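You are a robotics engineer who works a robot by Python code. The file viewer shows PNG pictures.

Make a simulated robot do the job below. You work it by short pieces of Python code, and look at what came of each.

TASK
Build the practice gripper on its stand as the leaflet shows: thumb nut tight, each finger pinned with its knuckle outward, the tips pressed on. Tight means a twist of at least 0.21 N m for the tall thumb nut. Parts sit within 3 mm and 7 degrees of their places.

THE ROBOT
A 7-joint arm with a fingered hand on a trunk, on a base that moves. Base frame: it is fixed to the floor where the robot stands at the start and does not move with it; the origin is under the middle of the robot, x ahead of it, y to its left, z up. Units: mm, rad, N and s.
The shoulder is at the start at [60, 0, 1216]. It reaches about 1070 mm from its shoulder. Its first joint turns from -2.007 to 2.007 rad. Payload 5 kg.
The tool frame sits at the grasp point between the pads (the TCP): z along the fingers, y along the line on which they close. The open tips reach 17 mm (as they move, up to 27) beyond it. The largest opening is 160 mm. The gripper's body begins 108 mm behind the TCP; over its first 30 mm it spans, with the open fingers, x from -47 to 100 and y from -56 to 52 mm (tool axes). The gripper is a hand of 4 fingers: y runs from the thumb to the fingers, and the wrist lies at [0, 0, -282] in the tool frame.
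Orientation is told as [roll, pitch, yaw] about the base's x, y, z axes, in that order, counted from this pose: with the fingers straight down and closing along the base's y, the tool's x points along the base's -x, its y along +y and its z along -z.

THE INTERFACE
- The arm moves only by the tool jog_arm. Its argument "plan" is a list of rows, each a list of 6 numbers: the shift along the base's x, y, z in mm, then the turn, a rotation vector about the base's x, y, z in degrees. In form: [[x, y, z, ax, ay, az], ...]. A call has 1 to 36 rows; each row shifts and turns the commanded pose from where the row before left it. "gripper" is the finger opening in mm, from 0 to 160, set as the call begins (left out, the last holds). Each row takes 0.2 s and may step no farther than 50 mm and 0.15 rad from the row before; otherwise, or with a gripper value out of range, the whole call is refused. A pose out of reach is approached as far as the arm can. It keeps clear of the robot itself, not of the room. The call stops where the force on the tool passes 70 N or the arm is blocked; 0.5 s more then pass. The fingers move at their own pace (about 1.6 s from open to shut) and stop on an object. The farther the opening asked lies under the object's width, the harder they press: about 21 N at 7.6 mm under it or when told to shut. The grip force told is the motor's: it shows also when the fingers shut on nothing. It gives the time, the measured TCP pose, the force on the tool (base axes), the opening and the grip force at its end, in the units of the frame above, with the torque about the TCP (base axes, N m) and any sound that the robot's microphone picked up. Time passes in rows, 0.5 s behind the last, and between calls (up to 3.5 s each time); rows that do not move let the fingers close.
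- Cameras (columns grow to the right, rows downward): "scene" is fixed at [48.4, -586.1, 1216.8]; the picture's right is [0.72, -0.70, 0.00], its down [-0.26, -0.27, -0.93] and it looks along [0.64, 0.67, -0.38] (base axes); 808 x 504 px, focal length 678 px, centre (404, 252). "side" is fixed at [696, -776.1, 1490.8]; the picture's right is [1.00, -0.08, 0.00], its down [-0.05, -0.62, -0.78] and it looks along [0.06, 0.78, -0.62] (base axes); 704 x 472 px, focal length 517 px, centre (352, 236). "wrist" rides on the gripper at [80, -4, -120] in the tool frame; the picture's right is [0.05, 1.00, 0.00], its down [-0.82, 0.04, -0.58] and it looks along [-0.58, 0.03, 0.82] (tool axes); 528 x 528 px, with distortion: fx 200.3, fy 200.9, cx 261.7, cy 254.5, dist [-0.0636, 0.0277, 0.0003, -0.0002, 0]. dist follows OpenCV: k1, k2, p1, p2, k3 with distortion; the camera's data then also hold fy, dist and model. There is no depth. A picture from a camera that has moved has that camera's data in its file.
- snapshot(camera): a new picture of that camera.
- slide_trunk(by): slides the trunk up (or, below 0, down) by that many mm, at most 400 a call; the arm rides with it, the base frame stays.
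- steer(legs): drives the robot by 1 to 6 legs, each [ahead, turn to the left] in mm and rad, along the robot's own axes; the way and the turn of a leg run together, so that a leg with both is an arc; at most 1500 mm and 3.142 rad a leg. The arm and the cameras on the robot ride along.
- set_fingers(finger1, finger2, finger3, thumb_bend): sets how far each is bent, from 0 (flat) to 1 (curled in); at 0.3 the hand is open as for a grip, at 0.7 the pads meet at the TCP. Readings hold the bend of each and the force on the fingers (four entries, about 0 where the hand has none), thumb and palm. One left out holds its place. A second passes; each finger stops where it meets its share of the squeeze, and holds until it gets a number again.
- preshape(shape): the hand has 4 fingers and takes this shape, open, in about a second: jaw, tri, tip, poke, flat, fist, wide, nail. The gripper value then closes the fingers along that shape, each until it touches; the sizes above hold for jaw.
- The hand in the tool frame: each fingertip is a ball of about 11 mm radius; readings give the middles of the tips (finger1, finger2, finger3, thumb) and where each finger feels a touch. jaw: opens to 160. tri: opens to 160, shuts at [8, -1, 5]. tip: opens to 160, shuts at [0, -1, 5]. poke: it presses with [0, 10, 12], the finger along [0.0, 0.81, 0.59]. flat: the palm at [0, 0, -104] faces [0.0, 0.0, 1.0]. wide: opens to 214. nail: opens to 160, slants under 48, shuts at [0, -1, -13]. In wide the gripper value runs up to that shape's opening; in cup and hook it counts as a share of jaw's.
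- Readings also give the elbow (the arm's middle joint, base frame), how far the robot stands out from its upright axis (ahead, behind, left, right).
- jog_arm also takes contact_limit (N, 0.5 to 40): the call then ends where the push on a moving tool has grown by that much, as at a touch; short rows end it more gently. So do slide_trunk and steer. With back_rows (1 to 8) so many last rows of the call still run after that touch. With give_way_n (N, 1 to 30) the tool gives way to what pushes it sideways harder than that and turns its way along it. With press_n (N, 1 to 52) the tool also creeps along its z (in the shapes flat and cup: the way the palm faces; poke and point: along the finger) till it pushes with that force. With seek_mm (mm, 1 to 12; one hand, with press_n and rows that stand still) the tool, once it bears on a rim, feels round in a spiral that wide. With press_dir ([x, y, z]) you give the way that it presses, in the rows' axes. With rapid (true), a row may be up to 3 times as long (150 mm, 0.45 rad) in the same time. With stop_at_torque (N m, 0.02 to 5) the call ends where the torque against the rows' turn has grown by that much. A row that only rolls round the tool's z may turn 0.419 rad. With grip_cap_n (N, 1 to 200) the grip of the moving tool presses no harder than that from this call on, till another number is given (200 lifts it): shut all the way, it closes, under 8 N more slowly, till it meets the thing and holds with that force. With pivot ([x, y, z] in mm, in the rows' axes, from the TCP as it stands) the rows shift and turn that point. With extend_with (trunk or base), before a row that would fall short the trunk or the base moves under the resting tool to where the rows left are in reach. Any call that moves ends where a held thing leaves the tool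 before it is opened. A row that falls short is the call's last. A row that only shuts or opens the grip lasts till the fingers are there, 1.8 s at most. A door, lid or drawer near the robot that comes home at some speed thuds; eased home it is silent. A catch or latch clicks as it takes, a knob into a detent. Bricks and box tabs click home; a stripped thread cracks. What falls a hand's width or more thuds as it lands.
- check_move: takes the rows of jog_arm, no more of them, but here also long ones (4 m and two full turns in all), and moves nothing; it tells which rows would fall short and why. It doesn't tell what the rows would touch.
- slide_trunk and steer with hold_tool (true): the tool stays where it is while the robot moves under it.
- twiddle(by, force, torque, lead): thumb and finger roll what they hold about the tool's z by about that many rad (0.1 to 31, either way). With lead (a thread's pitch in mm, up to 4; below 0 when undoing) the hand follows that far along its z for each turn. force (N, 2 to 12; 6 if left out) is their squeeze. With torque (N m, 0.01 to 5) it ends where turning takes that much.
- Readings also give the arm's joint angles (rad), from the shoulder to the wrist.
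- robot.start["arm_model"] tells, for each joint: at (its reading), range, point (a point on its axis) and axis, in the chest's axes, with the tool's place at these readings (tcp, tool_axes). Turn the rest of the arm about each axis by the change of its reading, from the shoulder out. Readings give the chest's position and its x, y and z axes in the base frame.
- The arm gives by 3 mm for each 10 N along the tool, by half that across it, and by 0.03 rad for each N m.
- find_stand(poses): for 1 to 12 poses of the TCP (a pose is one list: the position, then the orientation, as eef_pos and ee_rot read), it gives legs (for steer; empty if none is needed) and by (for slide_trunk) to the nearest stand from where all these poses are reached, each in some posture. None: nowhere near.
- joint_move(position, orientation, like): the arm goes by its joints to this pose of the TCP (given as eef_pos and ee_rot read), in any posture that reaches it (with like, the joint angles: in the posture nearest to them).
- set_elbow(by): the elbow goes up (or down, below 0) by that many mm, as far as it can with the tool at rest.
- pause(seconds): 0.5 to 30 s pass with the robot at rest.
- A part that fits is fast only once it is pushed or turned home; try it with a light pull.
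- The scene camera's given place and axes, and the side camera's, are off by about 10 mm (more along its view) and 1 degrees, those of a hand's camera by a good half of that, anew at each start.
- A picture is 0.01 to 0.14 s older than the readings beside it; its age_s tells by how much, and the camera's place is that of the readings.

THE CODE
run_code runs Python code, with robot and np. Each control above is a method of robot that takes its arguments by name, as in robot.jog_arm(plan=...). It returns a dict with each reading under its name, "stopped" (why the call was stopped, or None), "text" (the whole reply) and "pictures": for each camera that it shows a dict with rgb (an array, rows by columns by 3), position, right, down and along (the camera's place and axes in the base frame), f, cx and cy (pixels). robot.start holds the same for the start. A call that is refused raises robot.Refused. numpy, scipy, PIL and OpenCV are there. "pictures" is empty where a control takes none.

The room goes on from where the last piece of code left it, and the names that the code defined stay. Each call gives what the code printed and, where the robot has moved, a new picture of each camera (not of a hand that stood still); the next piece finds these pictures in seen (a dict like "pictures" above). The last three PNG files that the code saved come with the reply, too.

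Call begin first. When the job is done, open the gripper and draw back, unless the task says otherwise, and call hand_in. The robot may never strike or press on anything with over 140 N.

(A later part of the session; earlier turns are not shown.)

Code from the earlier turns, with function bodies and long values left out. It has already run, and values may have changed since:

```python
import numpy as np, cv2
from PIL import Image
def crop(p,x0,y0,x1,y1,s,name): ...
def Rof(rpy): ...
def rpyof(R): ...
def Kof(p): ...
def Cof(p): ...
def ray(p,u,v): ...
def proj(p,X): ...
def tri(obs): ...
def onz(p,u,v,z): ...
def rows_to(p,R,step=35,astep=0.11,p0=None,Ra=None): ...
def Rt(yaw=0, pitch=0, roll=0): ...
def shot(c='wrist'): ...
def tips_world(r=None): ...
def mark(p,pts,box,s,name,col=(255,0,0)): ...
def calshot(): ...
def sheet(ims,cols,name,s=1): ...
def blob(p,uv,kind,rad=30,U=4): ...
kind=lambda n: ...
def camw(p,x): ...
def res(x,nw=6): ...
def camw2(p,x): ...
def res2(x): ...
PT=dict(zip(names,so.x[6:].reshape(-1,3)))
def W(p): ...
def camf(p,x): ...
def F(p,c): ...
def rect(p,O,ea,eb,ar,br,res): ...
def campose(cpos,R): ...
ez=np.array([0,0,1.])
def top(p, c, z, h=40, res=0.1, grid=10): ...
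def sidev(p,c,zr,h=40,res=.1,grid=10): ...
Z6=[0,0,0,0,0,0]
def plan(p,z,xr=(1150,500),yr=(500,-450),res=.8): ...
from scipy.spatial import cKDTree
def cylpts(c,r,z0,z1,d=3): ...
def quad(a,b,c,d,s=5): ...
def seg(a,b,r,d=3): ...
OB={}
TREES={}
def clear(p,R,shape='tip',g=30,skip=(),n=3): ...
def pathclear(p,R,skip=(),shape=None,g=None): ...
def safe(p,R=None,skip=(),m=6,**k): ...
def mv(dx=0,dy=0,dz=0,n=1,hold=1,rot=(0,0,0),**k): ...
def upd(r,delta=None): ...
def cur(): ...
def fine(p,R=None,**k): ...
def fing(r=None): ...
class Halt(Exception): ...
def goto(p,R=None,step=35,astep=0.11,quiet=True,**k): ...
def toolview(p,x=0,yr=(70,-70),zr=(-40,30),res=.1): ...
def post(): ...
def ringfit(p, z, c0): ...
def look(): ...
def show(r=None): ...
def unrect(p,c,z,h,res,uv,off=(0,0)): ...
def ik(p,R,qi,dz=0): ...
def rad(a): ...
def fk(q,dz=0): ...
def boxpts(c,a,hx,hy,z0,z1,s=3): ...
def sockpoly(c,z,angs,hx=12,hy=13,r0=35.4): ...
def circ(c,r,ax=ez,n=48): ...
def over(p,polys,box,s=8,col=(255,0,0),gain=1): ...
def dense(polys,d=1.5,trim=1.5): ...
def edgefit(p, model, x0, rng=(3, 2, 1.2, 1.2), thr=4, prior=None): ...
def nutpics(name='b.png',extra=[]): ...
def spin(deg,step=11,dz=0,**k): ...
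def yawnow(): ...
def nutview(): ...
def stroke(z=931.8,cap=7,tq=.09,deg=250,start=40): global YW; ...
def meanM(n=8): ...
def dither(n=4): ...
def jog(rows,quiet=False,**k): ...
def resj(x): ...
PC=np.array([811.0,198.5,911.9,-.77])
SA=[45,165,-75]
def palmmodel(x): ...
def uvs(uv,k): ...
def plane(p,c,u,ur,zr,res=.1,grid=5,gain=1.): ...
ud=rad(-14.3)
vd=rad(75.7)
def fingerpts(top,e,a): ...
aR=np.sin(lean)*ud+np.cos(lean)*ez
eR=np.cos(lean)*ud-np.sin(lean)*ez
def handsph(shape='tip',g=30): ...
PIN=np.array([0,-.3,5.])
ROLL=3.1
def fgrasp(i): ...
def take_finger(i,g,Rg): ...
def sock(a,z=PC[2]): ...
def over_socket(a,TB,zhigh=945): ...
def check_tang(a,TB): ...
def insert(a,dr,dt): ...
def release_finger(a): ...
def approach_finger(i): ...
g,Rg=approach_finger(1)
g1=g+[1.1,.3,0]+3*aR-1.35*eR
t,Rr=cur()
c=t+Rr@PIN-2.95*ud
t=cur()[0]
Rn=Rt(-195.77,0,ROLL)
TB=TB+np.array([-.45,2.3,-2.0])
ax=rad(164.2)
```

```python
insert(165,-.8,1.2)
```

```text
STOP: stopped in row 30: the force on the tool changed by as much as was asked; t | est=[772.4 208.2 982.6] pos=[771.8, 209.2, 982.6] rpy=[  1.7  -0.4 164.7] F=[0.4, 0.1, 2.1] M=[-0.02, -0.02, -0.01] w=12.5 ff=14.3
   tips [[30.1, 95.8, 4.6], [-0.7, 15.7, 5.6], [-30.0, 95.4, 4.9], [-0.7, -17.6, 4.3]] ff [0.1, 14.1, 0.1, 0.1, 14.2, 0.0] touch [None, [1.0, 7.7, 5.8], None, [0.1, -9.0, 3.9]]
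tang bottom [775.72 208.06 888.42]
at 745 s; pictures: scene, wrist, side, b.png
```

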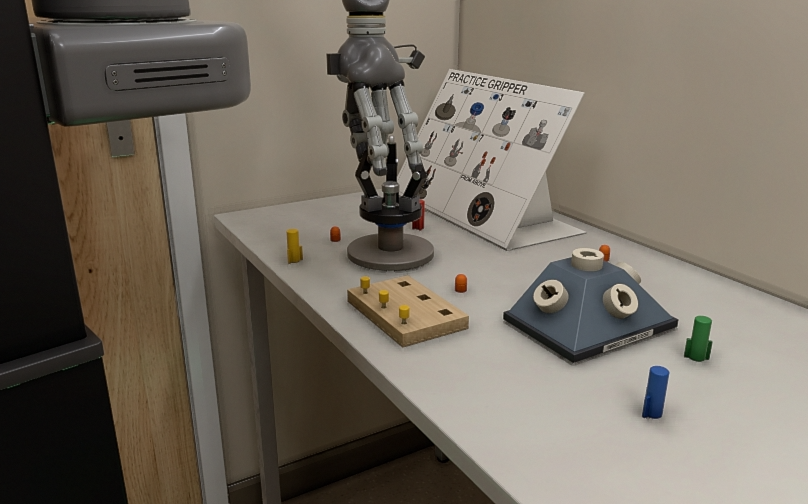

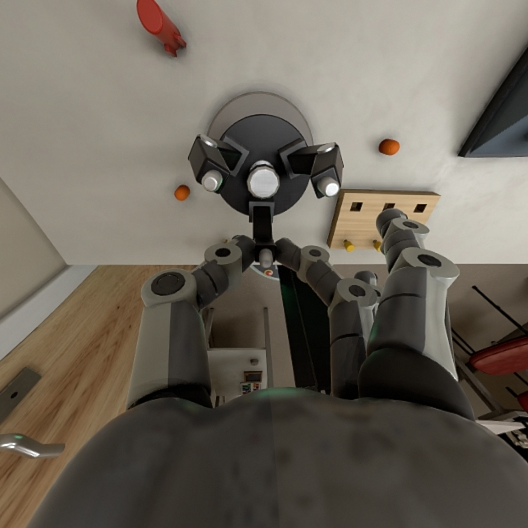

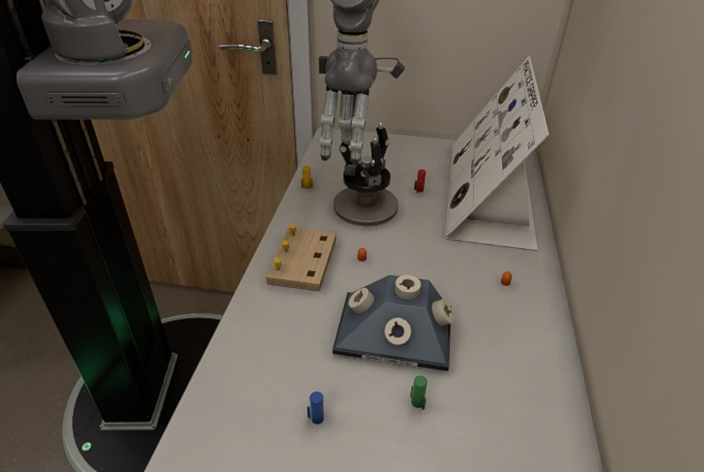

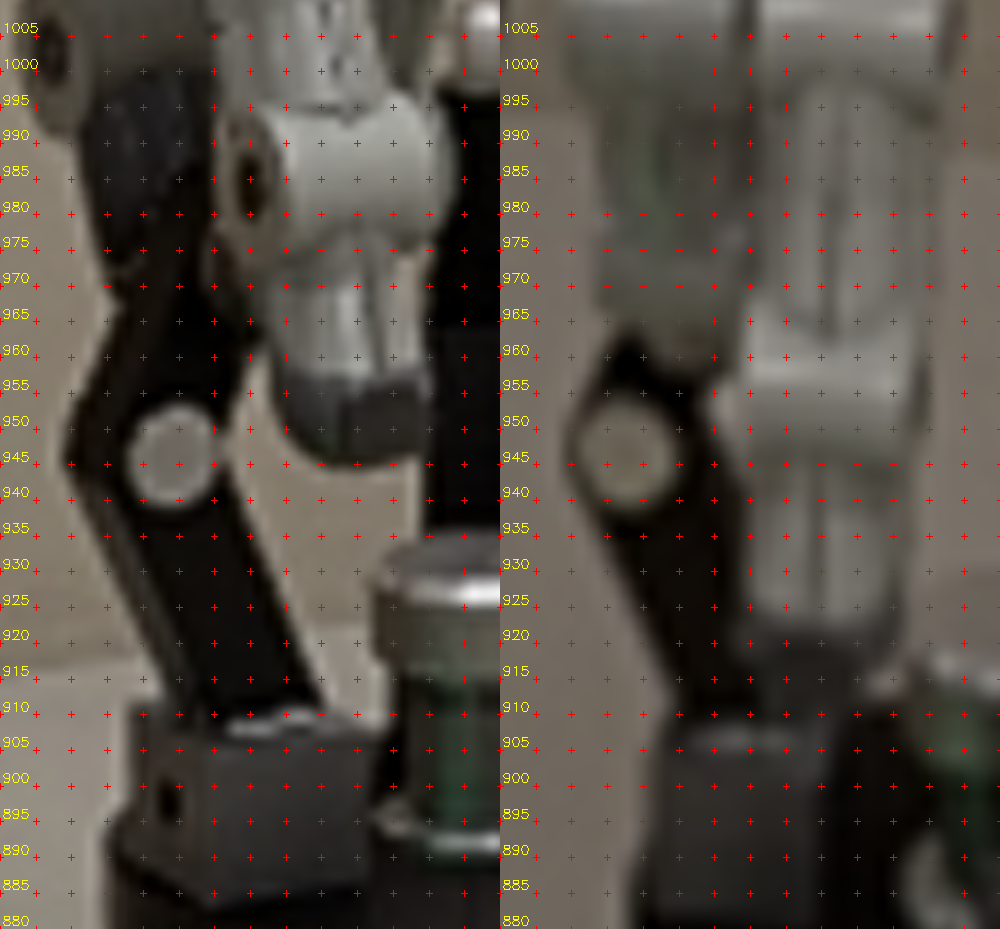

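```python
release_finger(165)
safe([760,200,1060],Rt(-150));safe([720,150,1060],Rt(-60));post()
Rp=Rt(75.7,-55,ROLL)
for i in (1,2,3):
    g=np.r_[PT[f'p{i}'][:2],838]-Rp@PIN;print(i,g,clear(g,Rp,'tip',24,skip=(f'p{i}',)+tuple(f'p{j}' for j in range(1,i)),n=4))
    for s7 in(-2,0,2):
        q,e,el=ik(g,Rp,[-.3,.9,.5,1.9,-.9,1,s7]);print('    ',q,round(e,1),el)
for a in SA:
    Rn=Rt(a+PC[3]+180,35,ROLL)
    for rr in (59,100):
        g=np.r_[PC[:2],900]+rr*rad(a+PC[3])-Rn@PIN;print(a,rr,clear(g,Rn,'tip',12,n=4))
    for s7 in(-2,0,2):
        q,e,el=ik(g,Rn,[-.3,.9,.5,1.9,-.9,1,s7]);print('    ',q,round(e,1),el)
sheet([sidev(F(shot(c),c),PC,(870,1020),75,.18,10) for c in ['scene','side']],2,'b.png')
```

```text
STOP: stopped in row 6: the force on the tool changed by as much as was asked; th | est=[772.2 208.5 982.5] pos=[771.9, 209.4, 982.5] rpy=[  1.5  -0.4 164.7] F=[0.3, -0.1, 3.3] M=[0.0, 0.01, 0.01] w=12.6 ff=13.7
est=[772.4 208.6 982.7] pos=[773.1, 209.0, 983.5] rpy=[  1.7  -0.4 164.7] F=[-0.13, -0.01, 0.3] M=[0.0, -0.01, -0.02] w=27.6 ff=0.0
est=[ 772.6  208.8 1033. ] pos=[773.3, 209.3, 1033.8] rpy=[  1.5  -0.4 164.7] F=[0.6, -1.1, 0.0] M=[-0.03, -0.01, 0.02] w=27.7 ff=0.0
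  q [-0.215, 0.265, -0.072, 2.365, -0.113, 0.599, -0.613] elbow [494.8, 133.5, 1666.1] chest z 1302.3
1 [647.8   85.62 840.87] [(5.0, 'table', (-30, 95, 4)), (5.4, 'rack', (0, -24, 4)), (15.1, 'palmS', (-15, -25, -138)), (18.2, 'F165', (-15, -25, -138))]
     [-0.46  1.23  0.07  1.93 -1.19  1.17 -1.85] 0.0 [ 702.45  266.88 1395.17]
     [-0.46  1.23  0.07  1.93 -1.19  1.17 -1.85] 0.0 [ 702.45  266.87 1395.17]
     [-1.62  1.92 -1.03  1.93  0.69  1.4   2.85] 0.0 [ 393.08  471.41 1150.42]
2 [634.24  32.16 840.87] [(5.0, 'table', (-30, 95, 4)), (5.4, 'rack', (0, -24, 4)), (11.5, 'F165', (0, 0, -275)), (40.3, 'p3', (0, -24, 4))]
     [-0.41  1.22  0.01  2.02 -1.24  1.06 -1.78] 0.0 [ 709.39  248.39 1397.36]
     [-0.41  1.22  0.01  2.02 -1.24  1.06 -1.78] 0.0 [ 709.39  248.39 1397.36]
     [-1.56  1.91 -0.98  2.03  0.78  1.23  2.82] 0.0 [ 412.51  469.69 1152.33]
3 [620.73 -21.1  840.87] [(5.0, 'table', (-30, 95, 4)), (5.3, 'rack', (0, -24, 4)), (15.7, 'F165', (0, 0, -275)), (50.5, 'palmS', (0, 0, -275))]
     [-0.37  1.23 -0.06  2.1  -1.32  0.95 -1.7 ] 0.0 [ 716.11  230.63 1395.35]
     [-0.37  1.23 -0.06  2.1  -1.32  0.95 -1.7 ] 0.0 [ 716.11  230.62 1395.35]
     [-1.47  1.91 -0.93  2.1   0.88  1.07  2.77] 0.0 [ 440.9   463.87 1151.96]
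45 59 [(-0.6, 'palmS', (0, -18, 4)), (10.0, 'F45', (0, -18, 4)), (31.6, 'stand', (0, -18, 4)), (55.7, 'F165', (0, -18, 4))]
45 100 [(37.5, 'palmS', (0, -18, 4)), (38.8, 'red', (30, 95, 4)), (45.0, 'F45', (0, -18, 4)), (49.3, 'leaflet', (30, 124, -14))]
     [-0.9   1.49 -0.93  1.07 -1.93 -1.77 -1.74] 0.0 [ 636.06  385.58 1310.26]
     [-0.51  1.27 -0.09  1.07 -0.67  1.63  0.79] 0.0 [ 699.86  281.41 1378.42]
     [-0.51  1.27 -0.09  1.07 -0.67  1.63  0.79] 0.0 [ 699.86  281.4  1378.42]
165 59 [(0.3, 'palmS', (0, -18, 4)), (10.0, 'F165', (0, -18, 4)), (32.2, 'stand', (0, -18, 4)), (55.7, 'F-75', (0, -18, 4))]
165 100 [(37.3, 'yellow', (30, 95, 4)), (38.0, 'palmS', (0, -18, 4)), (45.0, 'F165', (0, -18, 4)), (67.2, 'stand', (0, -18, 4))]
     [ 0.53  1.53  0.93  2.57  1.22 -1.98 -1.65] 2.7 [ 697.07  -72.34 1295.08]
     [-0.18  0.96  0.42  2.57 -2.8   1.28  1.18] 2.7 [ 689.22  173.31 1495.24]
     [-0.18  0.96  0.42  2.57 -2.8   1.28  1.18] 2.7 [ 689.23  173.29 1495.24]
-75 59 [(0.8, 'palmS', (0, -18, 4)), (10.0, 'F-75', (0, -18, 4)), (32.7, 'stand', (0, -18, 4)), (55.7, 'F45', (0, -18, 4))]
-75 100 [(38.8, 'palmS', (0, -18, 4)), (45.0, 'F-75', (0, -18, 4)), (58.6, 'rack', (30, 95, 4)), (63.9, 'tipB', (30, 95, 4))]
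     [-0.14  1.12 -0.51  1.66 -1.68 -1.43 -0.9 ] 0.0 [ 719.57  126.64 1441.37]
     [-0.14  1.12 -0.51  1.66 -1.68 -1.43 -0.9 ] 0.0 [ 719.57  126.64 1441.37]
     [ 0.06  1.04 -0.25  1.66  0.48  1.25  1.6 ] 0.0 [ 706.93   65.11 1463.45]
at 757 s; pictures: scene, wrist, side, b.png
```

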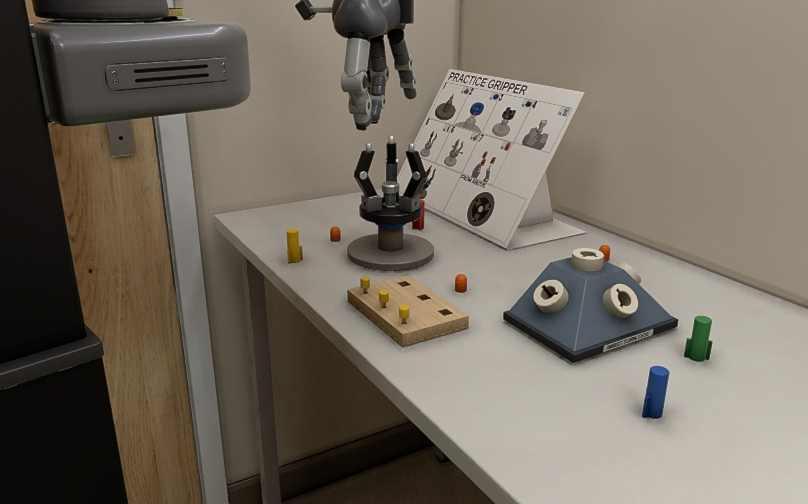

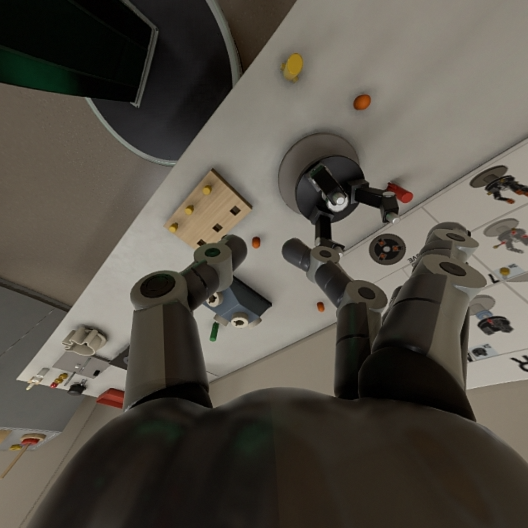

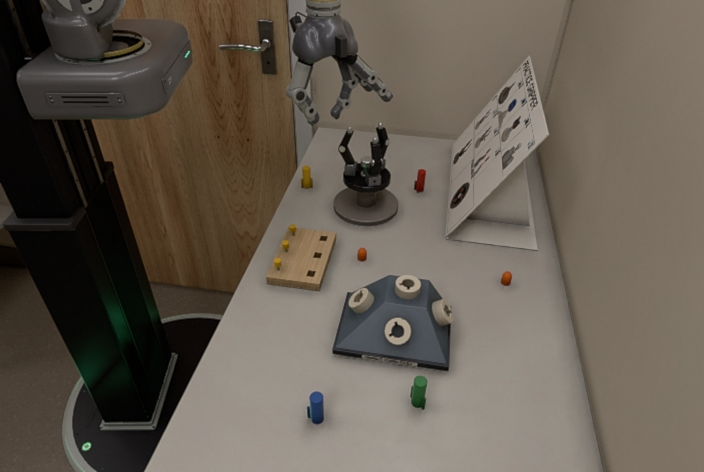

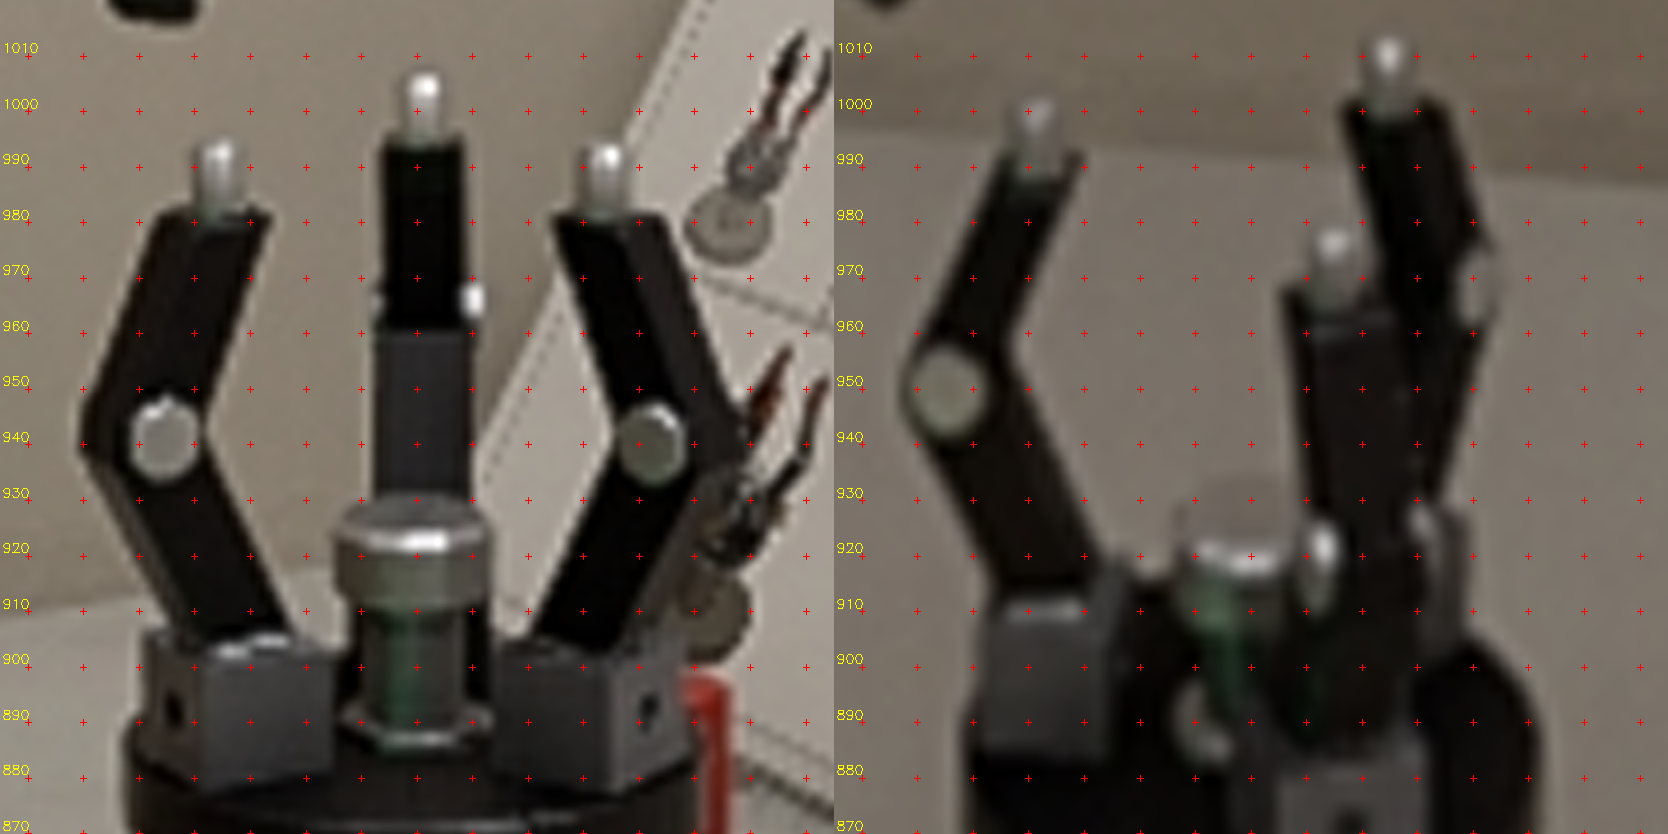

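```python
for yw in (95,105,115):
    Rp=Rt(yw,-55,ROLL)
    for i in (1,2,3):
        g=np.r_[PT[f'p{i}'][:2],838]-Rp@PIN;print(yw,i,clear(g,Rp,'tip',24,skip=('table',)+tuple(f'p{j}' for j in range(1,i+1)),n=3),ik(g,Rp,[-.3,.9,.5,1.9,-.9,1,-2])[0])
def chk(way):
    p0,Ra=cur();rows=[]
    for p,R in way:
        rows+=rows_to(p,R,step=400,astep=.8,p0=p0,Ra=Ra);p0,Ra=np.array(p,float),R
    return robot.check_move(plan=rows)['text']
Rp=Rt(105,-55,ROLL);g=np.r_[PT['p1'][:2],838]-Rp@PIN
print(chk([([670,60,1040],Rt(20)),([660,60,980],Rt(70,-25)),(g+[0,0,60],Rp),(g,Rp)]))
```

```text
95 1 [(5.5, 'rack', (0, -24, 4)), (35.0, 'p2', (0, 22, 6)), (39.8, 'yellow', (-60, 0, -145))] [-0.7   1.23 -0.03  2.09 -1.32  0.99 -1.7 ]
95 2 [(5.4, 'rack', (0, -24, 4)), (34.7, 'p3', (0, 22, 6)), (73.6, 'palmS', (-15, -25, -138))] [-0.69  1.25 -0.11  2.18 -1.41  0.85 -1.57]
95 3 [(5.4, 'rack', (0, -24, 4)), (82.9, 'tipB', (0, -70, -53)), (84.9, 'F165', (0, 0, -275))] [-0.69  1.29 -0.21  2.25 -1.53  0.72 -1.39]
105 1 [(5.4, 'rack', (0, -24, 4)), (31.1, 'p2', (0, 22, 6)), (49.8, 'palmS', (0, -70, -53))] [-0.83  1.24 -0.08  2.17 -1.44  0.9  -1.58]
105 2 [(5.4, 'rack', (0, -24, 4)), (30.8, 'p3', (0, 22, 6)), (86.1, 'stand', (0, -70, -53))] [-0.83  1.28 -0.16  2.26 -1.56  0.78 -1.38]
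105 3 [(5.6, 'rack', (0, -24, 4)), (93.0, 'tipB', (0, -70, -53)), (118.3, 'pyr', (0, -24, 4))] [-0.82  1.34 -0.24  2.33 -1.77  0.69 -1.15]
115 1 [(5.3, 'rack', (0, -24, 4)), (27.2, 'p2', (0, 22, 6)), (56.4, 'palmS', (0, -70, -53))] [-0.94  1.27 -0.12  2.25 -1.61  0.85 -1.41]
115 2 [(5.4, 'rack', (0, -24, 4)), (26.9, 'p3', (0, 22, 6)), (88.5, 'stand', (0, -70, -53))] [-0.94  1.33 -0.19  2.33 -1.8   0.77 -1.17]
115 3 [(5.4, 'rack', (0, -24, 4)), (105.1, 'tipB', (0, -70, -53)), (121.6, 'pyr', (0, -24, 4))] [-0.87  1.4  -0.23  2.4  -2.07  0.8  -0.94]
every row is in reach
fingertips at the last pose, as now bent (base frame): [[527.0, 54.0, 877.0], [623.0, 76.0, 838.0], [517.0, 88.0, 829.0], [673.0, 88.0, 838.0]]
at 757 s; pictures: scene, wrist, side
```

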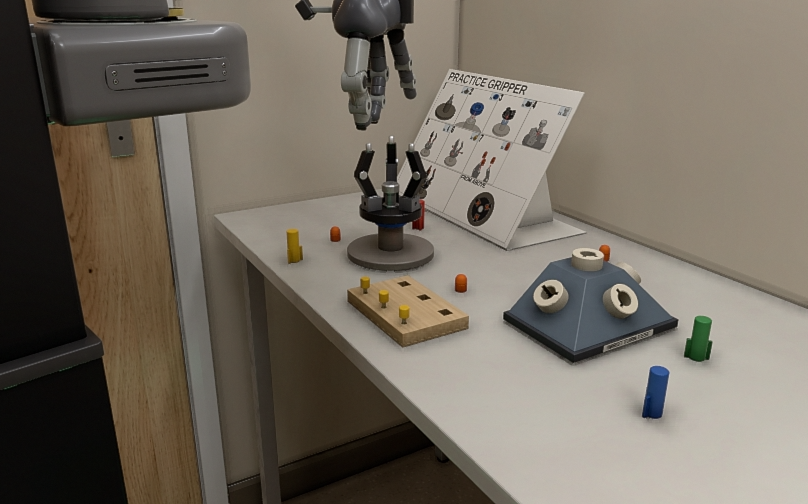

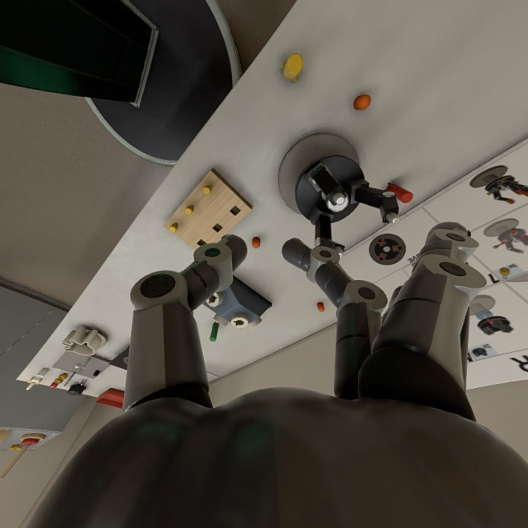

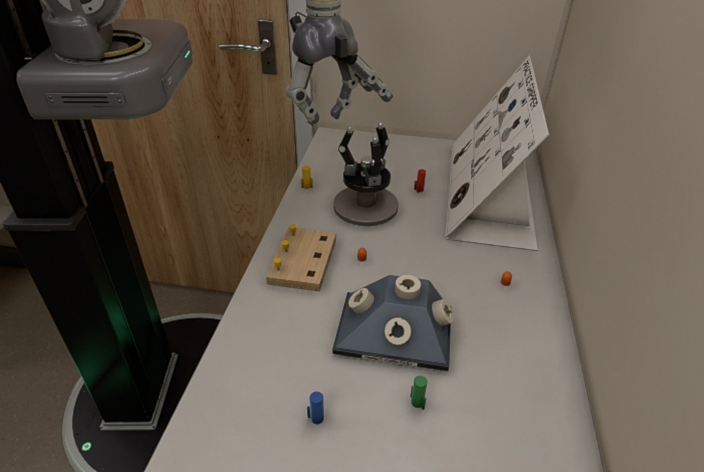

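```python
def clear(p,R,shape='tip',g=30,skip=(),n=3):
    H=handsph(shape,g);X=np.array(p)+H[:,:3]@R.T;out=[]
    for k,v in OB.items():
        if k in skip: continue
        if k not in TREES or TREES[k][0] is not v: TREES[k]=(v,cKDTree(v))
        d=TREES[k][1].query(X)[0]-H[:,3];i=d.argmin();out.append((round(float(d[i]),1),k,tuple(int(q) for q in H[i,:3])))
    if 'table' not in skip:
        d=np.hypot(np.maximum(X[:,2]-800,0),np.maximum(535-X@ud,0))-H[:,3];i=d.argmin();out.append((round(float(d[i]),1),'table',tuple(int(q) for q in H[i,:3])))
    return sorted(out)[:n]
Rp=Rt(100,-55,ROLL);g=np.r_[PT['p1'][:2],838]-Rp@PIN
safe([680,60,1030],Rt(20),gripper=24);post()
safe([660,60,970],Rt(70,-25));post()
safe(g+[0,0,70],Rp);post()
safe(g+[0,0,28],Rp,step=10);dither();fine(g+[0,0,24],Rp);show()
p=W(shot());sheet([top(p,PT['p1'],842.5,20,.07,5),sidev(F(shot('scene'),'scene'),PT['p1'],(815,855),20,.07,5)[:572]],2,'a.png')
```

```text
q [0.311, 0.29, 0.206, 2.484, -0.267, 0.435, -2.051] elbow [500.6, 70.0, 1661.0] chest z 1302.3
  q [-0.218, 0.571, 0.0, 2.398, -0.946, 0.63, -2.035] elbow [595.1, 154.6, 1603.8] chest z 1301.4
  q [-0.813, 1.038, -0.096, 2.262, -1.302, 0.942, -1.738] elbow [613.9, 356.3, 1465.9] chest z 1302.2
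est=[646.1  85.9 864.5] pos=[646.1, 86.4, 863.7] rpy=[ 2.8 54.8 99.6] F=[-0.4, 0.0, 0.1] M=[-0.01, 0.01, 0.02] w=25.6 ff=0.1
at 768 s; pictures: scene, wrist, side, a.png
```

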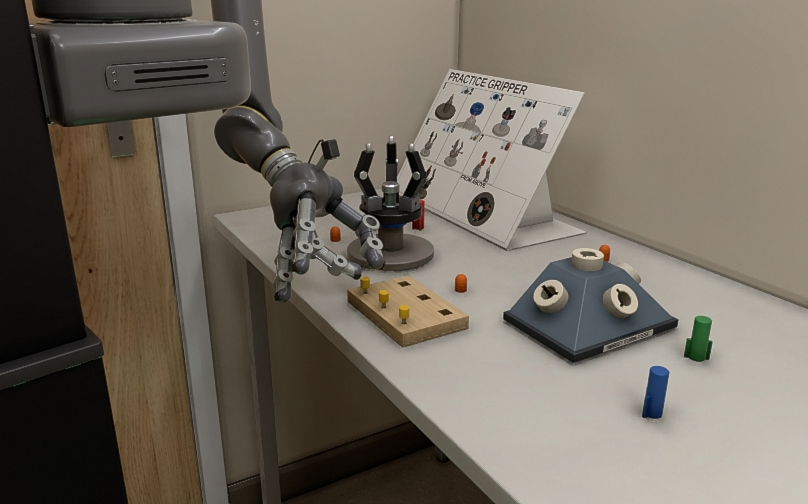

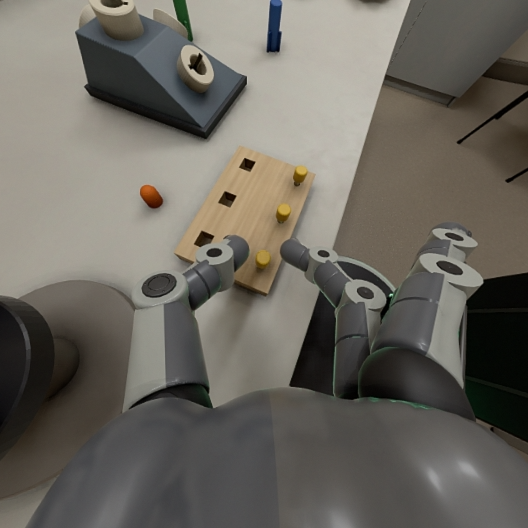

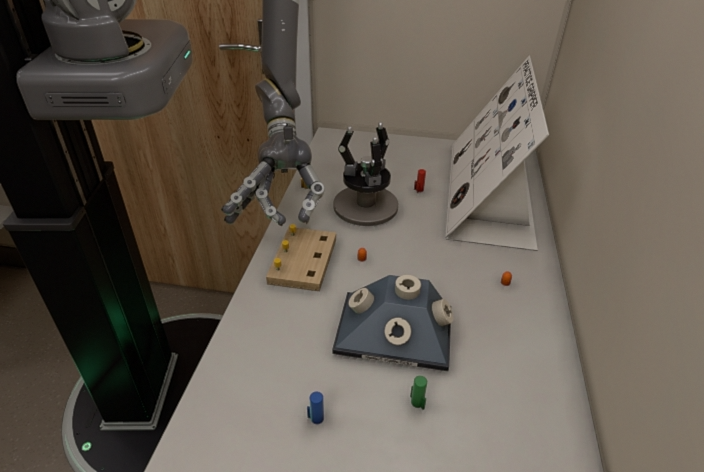

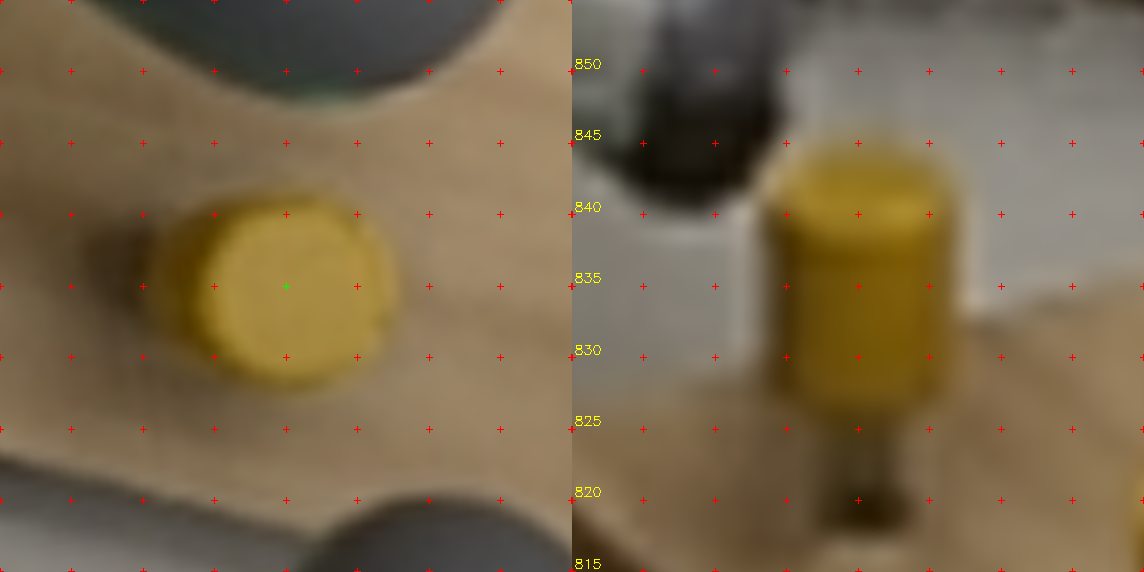

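```python
def take_pin(i,d):
    g=np.r_[PT[f'p{i}'][:2]+d,837.6]-Rp@PIN
    fine(g+[0,0,14],Rp)
    goto(g,Rp,step=2,contact_limit=3);show();fing()
    ims=[shot()['rgb'][205:285,225:305]]
    jog([Z6]*7,gripper=0,grip_cap_n=12);fing();ims.append(shot()['rgb'][205:285,225:305])
    r=mv(dz=30,n=15,contact_limit=7);fing();ims.append(shot()['rgb'][205:285,225:305])
    if r['stopped']: raise Halt(r['stopped'])
    del OB[f'p{i}'];sheet(ims,3,'a.png',6)
    mv(dz=15,n=3,quiet=True)
    t,Rr=cur();c=t+Rr@PIN;print(c)
    sheet([sidev(F(shot(k),k),c,(c[2]-45,c[2]+15),20,.07,5) for k in['scene','side']],2,'b.png')
take_pin(1,np.array([-.4,-.6]))
```

```text
est=[645.6  85.1 840.8] pos=[645.4, 85.0, 841.8] rpy=[ 2.9 54.8 99.9] F=[-0.5, 0.3, -0.5] M=[-0.01, 0.0, 0.0] w=25.6 ff=0.0
   tips [[29.8, 124.6, -14.5], [-0.6, 22.6, 6.7], [-29.5, 124.5, -14.8], [-0.2, -24.9, 3.6]] ff [0.0, 0.0, 0.1, 0.0, 0.0, 0.1] touch None
est=[645.6  85.1 840.8] pos=[645.4, 85.0, 841.8] rpy=[ 2.9 54.8 99.9] F=[0.02, -0.07, 0.02] M=[0.0, -0.02, 0.03] w=10.4 ff=11.6
   tips [[30.1, 98.0, 3.0], [-0.2, 15.2, 5.9], [-30.0, 95.6, 4.1], [-0.5, -17.2, 4.3]] ff [0.0, 10.2, 0.0, 0.0, 10.4, 0.0] touch [None, [-0.2, 6.7, 5.6], None, [0.5, -7.6, 3.2]]
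est=[645.7  84.9 871. ] pos=[645.9, 84.4, 871.3] rpy=[ 2.9 54.8 99.9] F=[-0.2, -0.6, -1.3] M=[0.02, 0.02, -0.02] w=10.4 ff=11.9
   tips [[30.7, 98.2, 3.9], [-0.2, 15.2, 5.9], [-30.0, 95.6, 4.1], [-0.5, -17.2, 4.3]] ff [0.0, 10.3, 0.1, 0.1, 10.5, 0.0] touch [None, [0.0, 7.4, 6.7], None, [-0.2, -7.2, 3.8]]
[646.38  80.99 882.7 ]
at 778 s; pictures: scene, wrist, side, a.png, b.png
```

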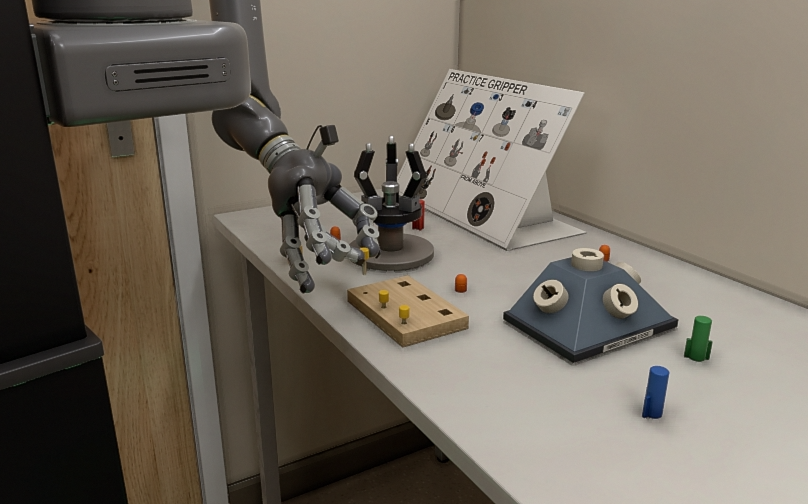

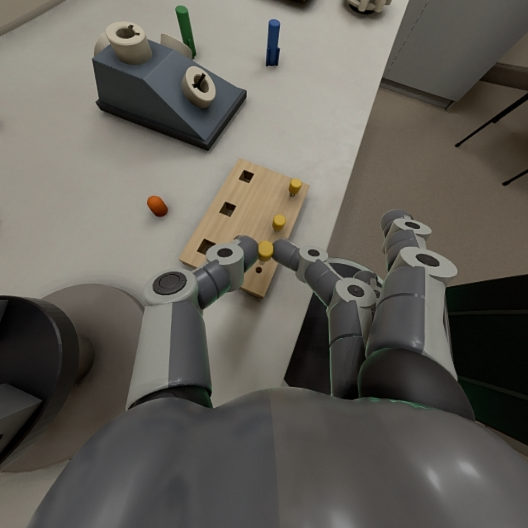

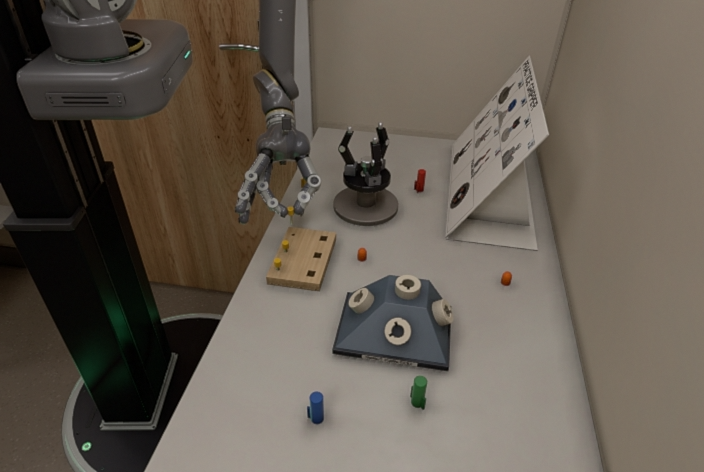

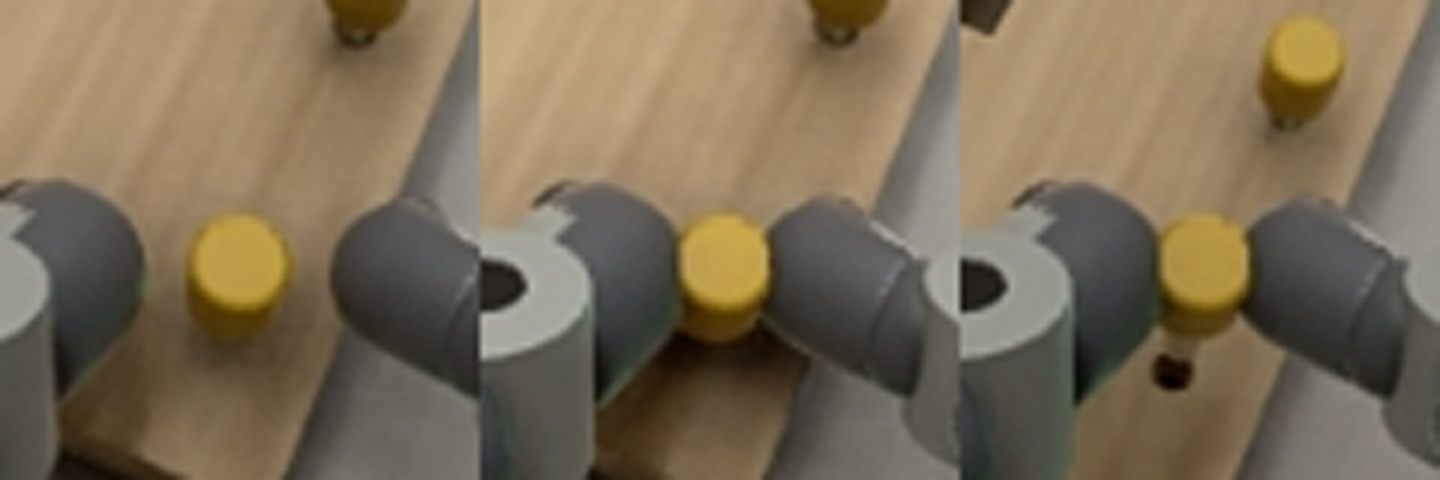

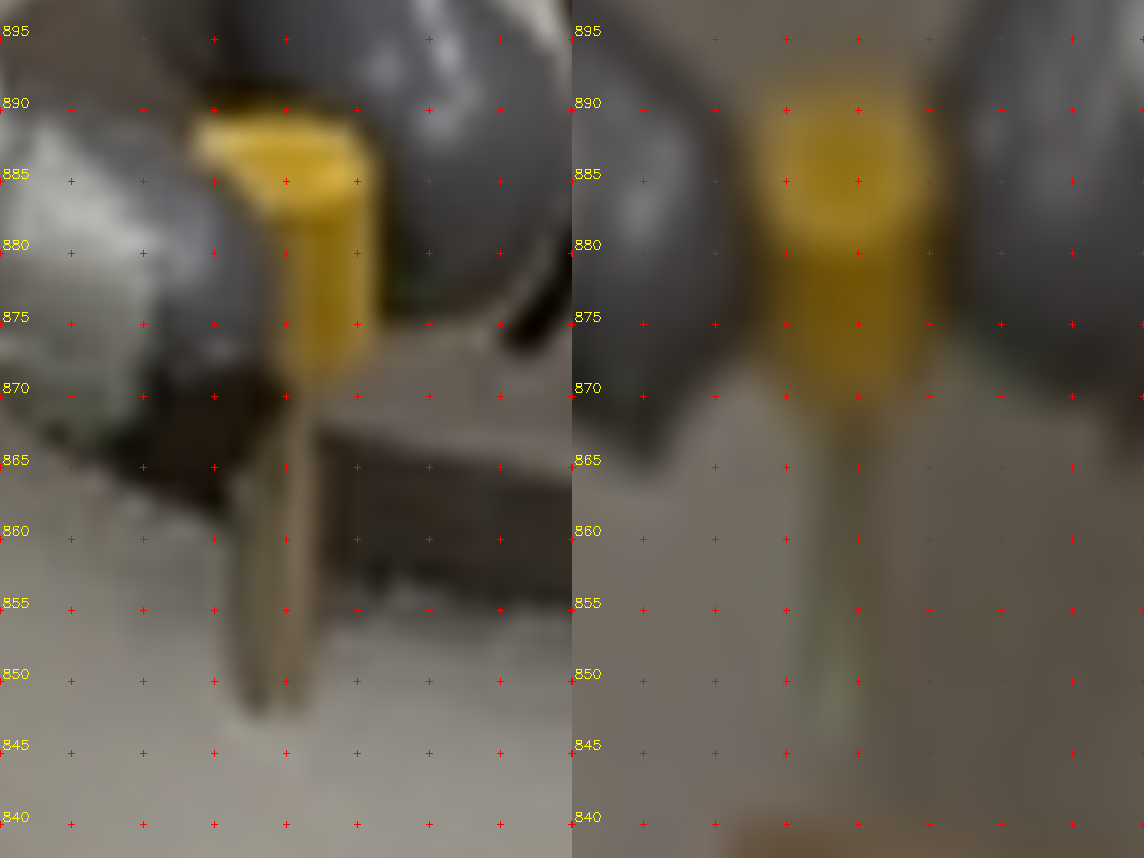

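```python
dP=Rp.T@np.array([0,0,-1.]);print(dP)
HELD=[]
_hs=handsph
def handsph(shape='tip',g=30):
    H=_hs(shape,g);return np.vstack([H]+HELD) if HELD else H
HELD[:]=[np.array([[*(PIN+dP*s),4] for s in(10,20,28,33)])]
def hole(a): return np.r_[PC[:2],900]+48*rad(a+PC[3])
def pinpose(a,gap):
    Rn=Rt(a+PC[3]+180,35,ROLL);return hole(a)+rad(a+PC[3])*(gap+34.7)-Rn@PIN,Rn
g,Rn=pinpose(45,15)
way=[([660,60,970],Rt(70,-25)),([700,50,1040],Rt(10)),([850,60,1070],Rt(-70)),([900,230,1070],Rt(-135,15)),(g+[10,10,100],Rn),(g,Rn)]
print(chk(way))
for p_,R_ in way[:-1]: safe(p_,R_,step=25,astep=.09);post()
safe(g,Rn,step=10);dither();show();fing();post()
p=W(shot());Image.fromarray(over(p,[],(205,190,325,310),8,gain=1.5)).save('a.png')
```

```text
[-0.82 -0.03  0.57]
every row is in reach
fingertips at the last pose, as now bent (base frame): [[970.0, 216.0, 888.0], [892.0, 256.0, 900.0], [932.0, 184.0, 923.0], [870.0, 279.0, 900.0]]
  q [-0.215, 0.571, 0.009, 2.398, -0.969, 0.637, -2.019] elbow [596.6, 151.9, 1607.2] chest z 1301.9
  q [0.297, 0.29, 0.169, 2.417, -0.227, 0.511, -1.976] elbow [498.7, 68.8, 1662.7] chest z 1302.4
  q [-0.094, 0.482, -0.18, 1.962, -0.093, 0.829, -0.777] elbow [568.6, 116.9, 1629.4] chest z 1303.9
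  q [-0.646, 0.796, -0.471, 1.518, -0.159, 1.325, 0.517] elbow [616.9, 266.3, 1546.6] chest z 1303.9
  q [-0.724, 1.164, -0.475, 1.107, -0.417, 1.789, 0.515] elbow [656.7, 329.0, 1422.1] chest z 1303.9
est=[882.3 269.  903.6] pos=[882.5, 269.0, 903.7] rpy=[   3.1  -35.  -135.7] F=[-0.9, -1.0, -1.2] M=[0.01, 0.0, -0.01] w=10.3 ff=12.1
   tips [[30.7, 98.2, 3.9], [-0.2, 15.2, 5.9], [-30.0, 95.6, 4.1], [-0.2, -16.0, 3.8]] ff [0.0, 10.2, 0.0, 0.1, 10.2, 0.1] touch [None, [-0.3, 6.5, 6.4], None, [0.1, -5.6, 4.5]]
  q [-0.696, 1.312, -0.436, 1.084, -0.321, 1.618, 0.616] elbow [675.0, 331.3, 1366.2] chest z 1303.9
at 796 s; pictures: scene, wrist, side, a.png
```

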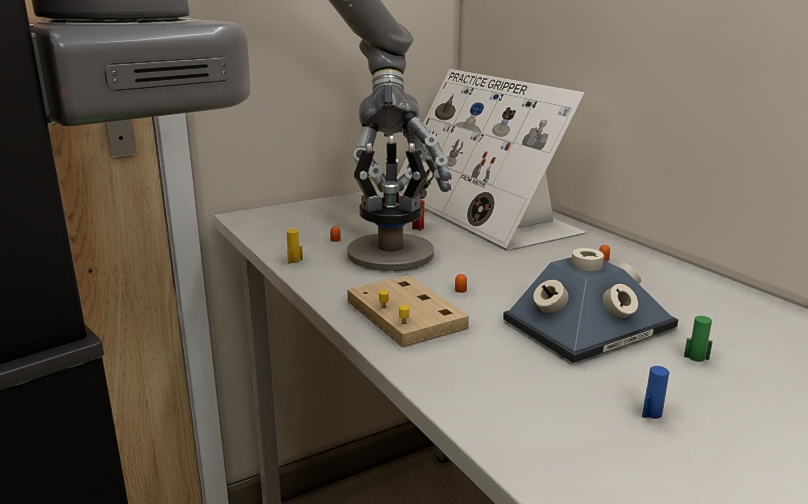

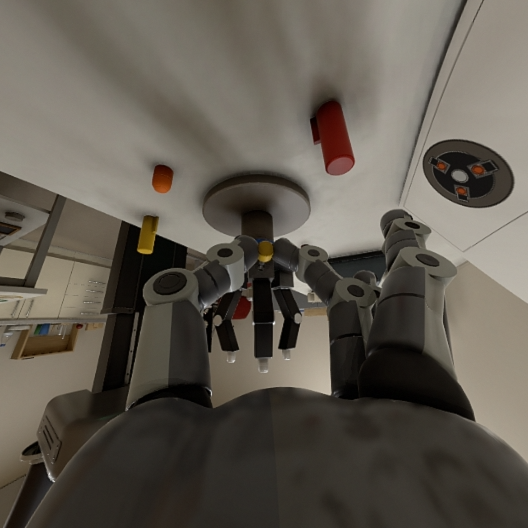

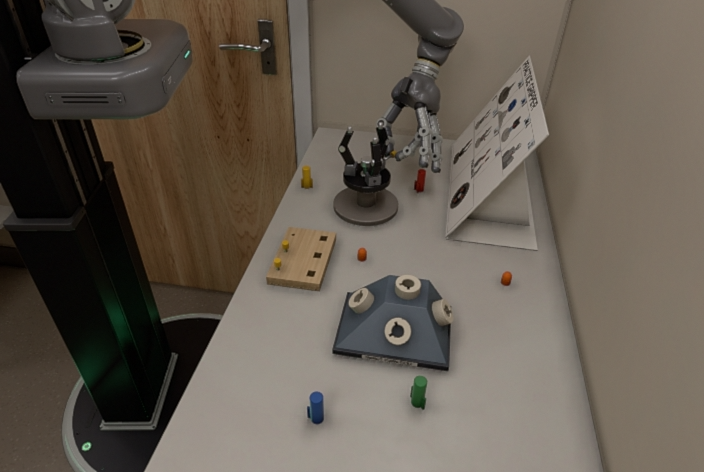

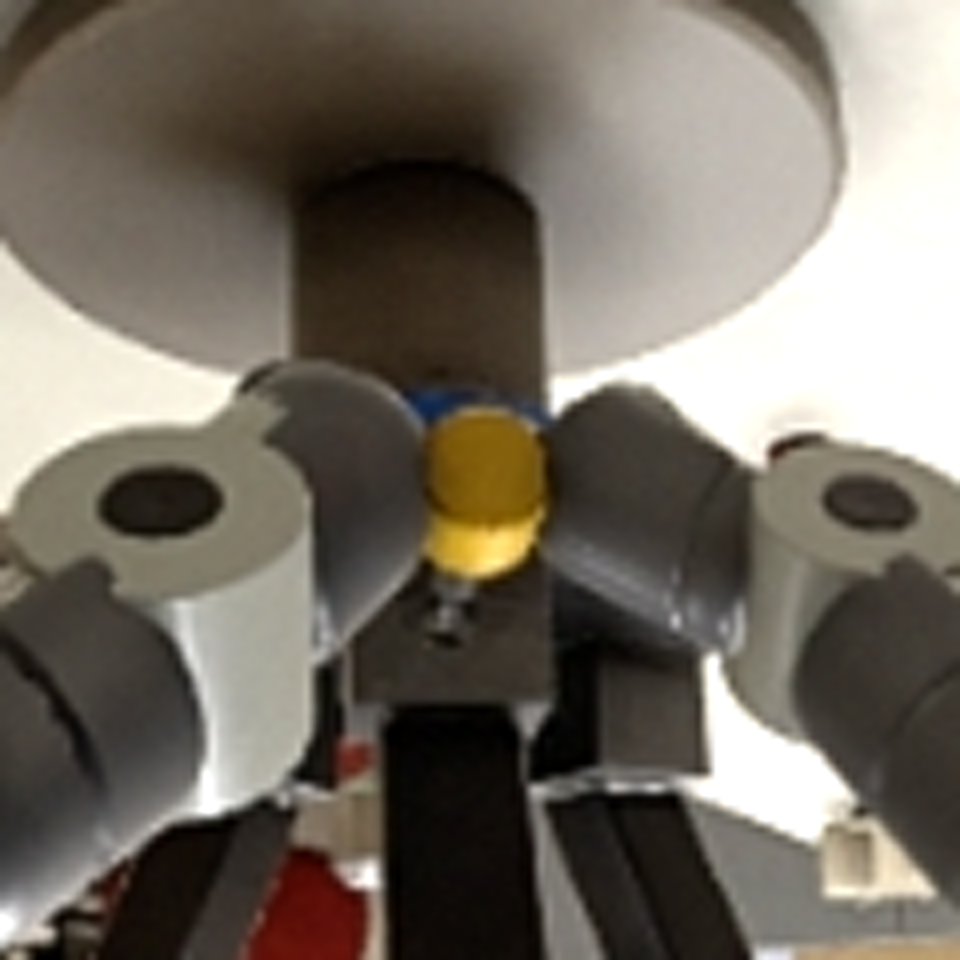

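```python
def avgshot(c='wrist',n=5):
    ps=[shot(c) for i in range(n)];p=ps[-1];p['rgb']=np.mean([q['rgb'] for q in ps],0).round().astype(np.uint8);return W(p) if c=='wrist' else F(p,c)
def pinover(a,name='a.png',tipoff=(0,0,0)):
    p=avgshot();t,Rr=cur();c=t+Rr@PIN;d=Rr@dP;u=rad(a+PC[3]);v=rad(a+PC[3]+90);h=hole(a)
    face=np.array([h+sy*13.15*v+sz*12*ez for sy,sz in[(-1,-1),(1,-1),(1,1),(-1,1),(-1,-1)]])
    box=(245,235,285,285)
    im0=over(p,[],box,18,gain=1.6)
    im=over(p,[face,circ(h,3.3,u)],box,18,(0,255,0),gain=1.6)
    for q in [circ(c-3.8*d,7,d),circ(c+10.2*d,7,d),circ(c+33*d,3,d)]:
        uv=(proj(p,q)+.5-box[:2])*18-.5;cv2.polylines(im,[np.round(uv*16).astype(np.int32)],False,(255,0,0),1,cv2.LINE_AA,4)
    sheet([im0,im],2,name)
    tip=c+34.7*d-h;print('model tip-hole (radial,tang,z)',(tip@u).round(2),(tip@v).round(2),tip[2].round(2),'px/mm',200/np.linalg.norm(h-p['position']))
pinover(45)
sheet([plane(avgshot('side'),hole(45),rad(44.2),(-30,70),(875,925),.08)],1,'b.png')
```

```text
model tip-hole (radial,tang,z) 14.74 0.75 -0.53 px/mm 0.9532544385234555
at 796 s; pictures: a.png, b.png
```

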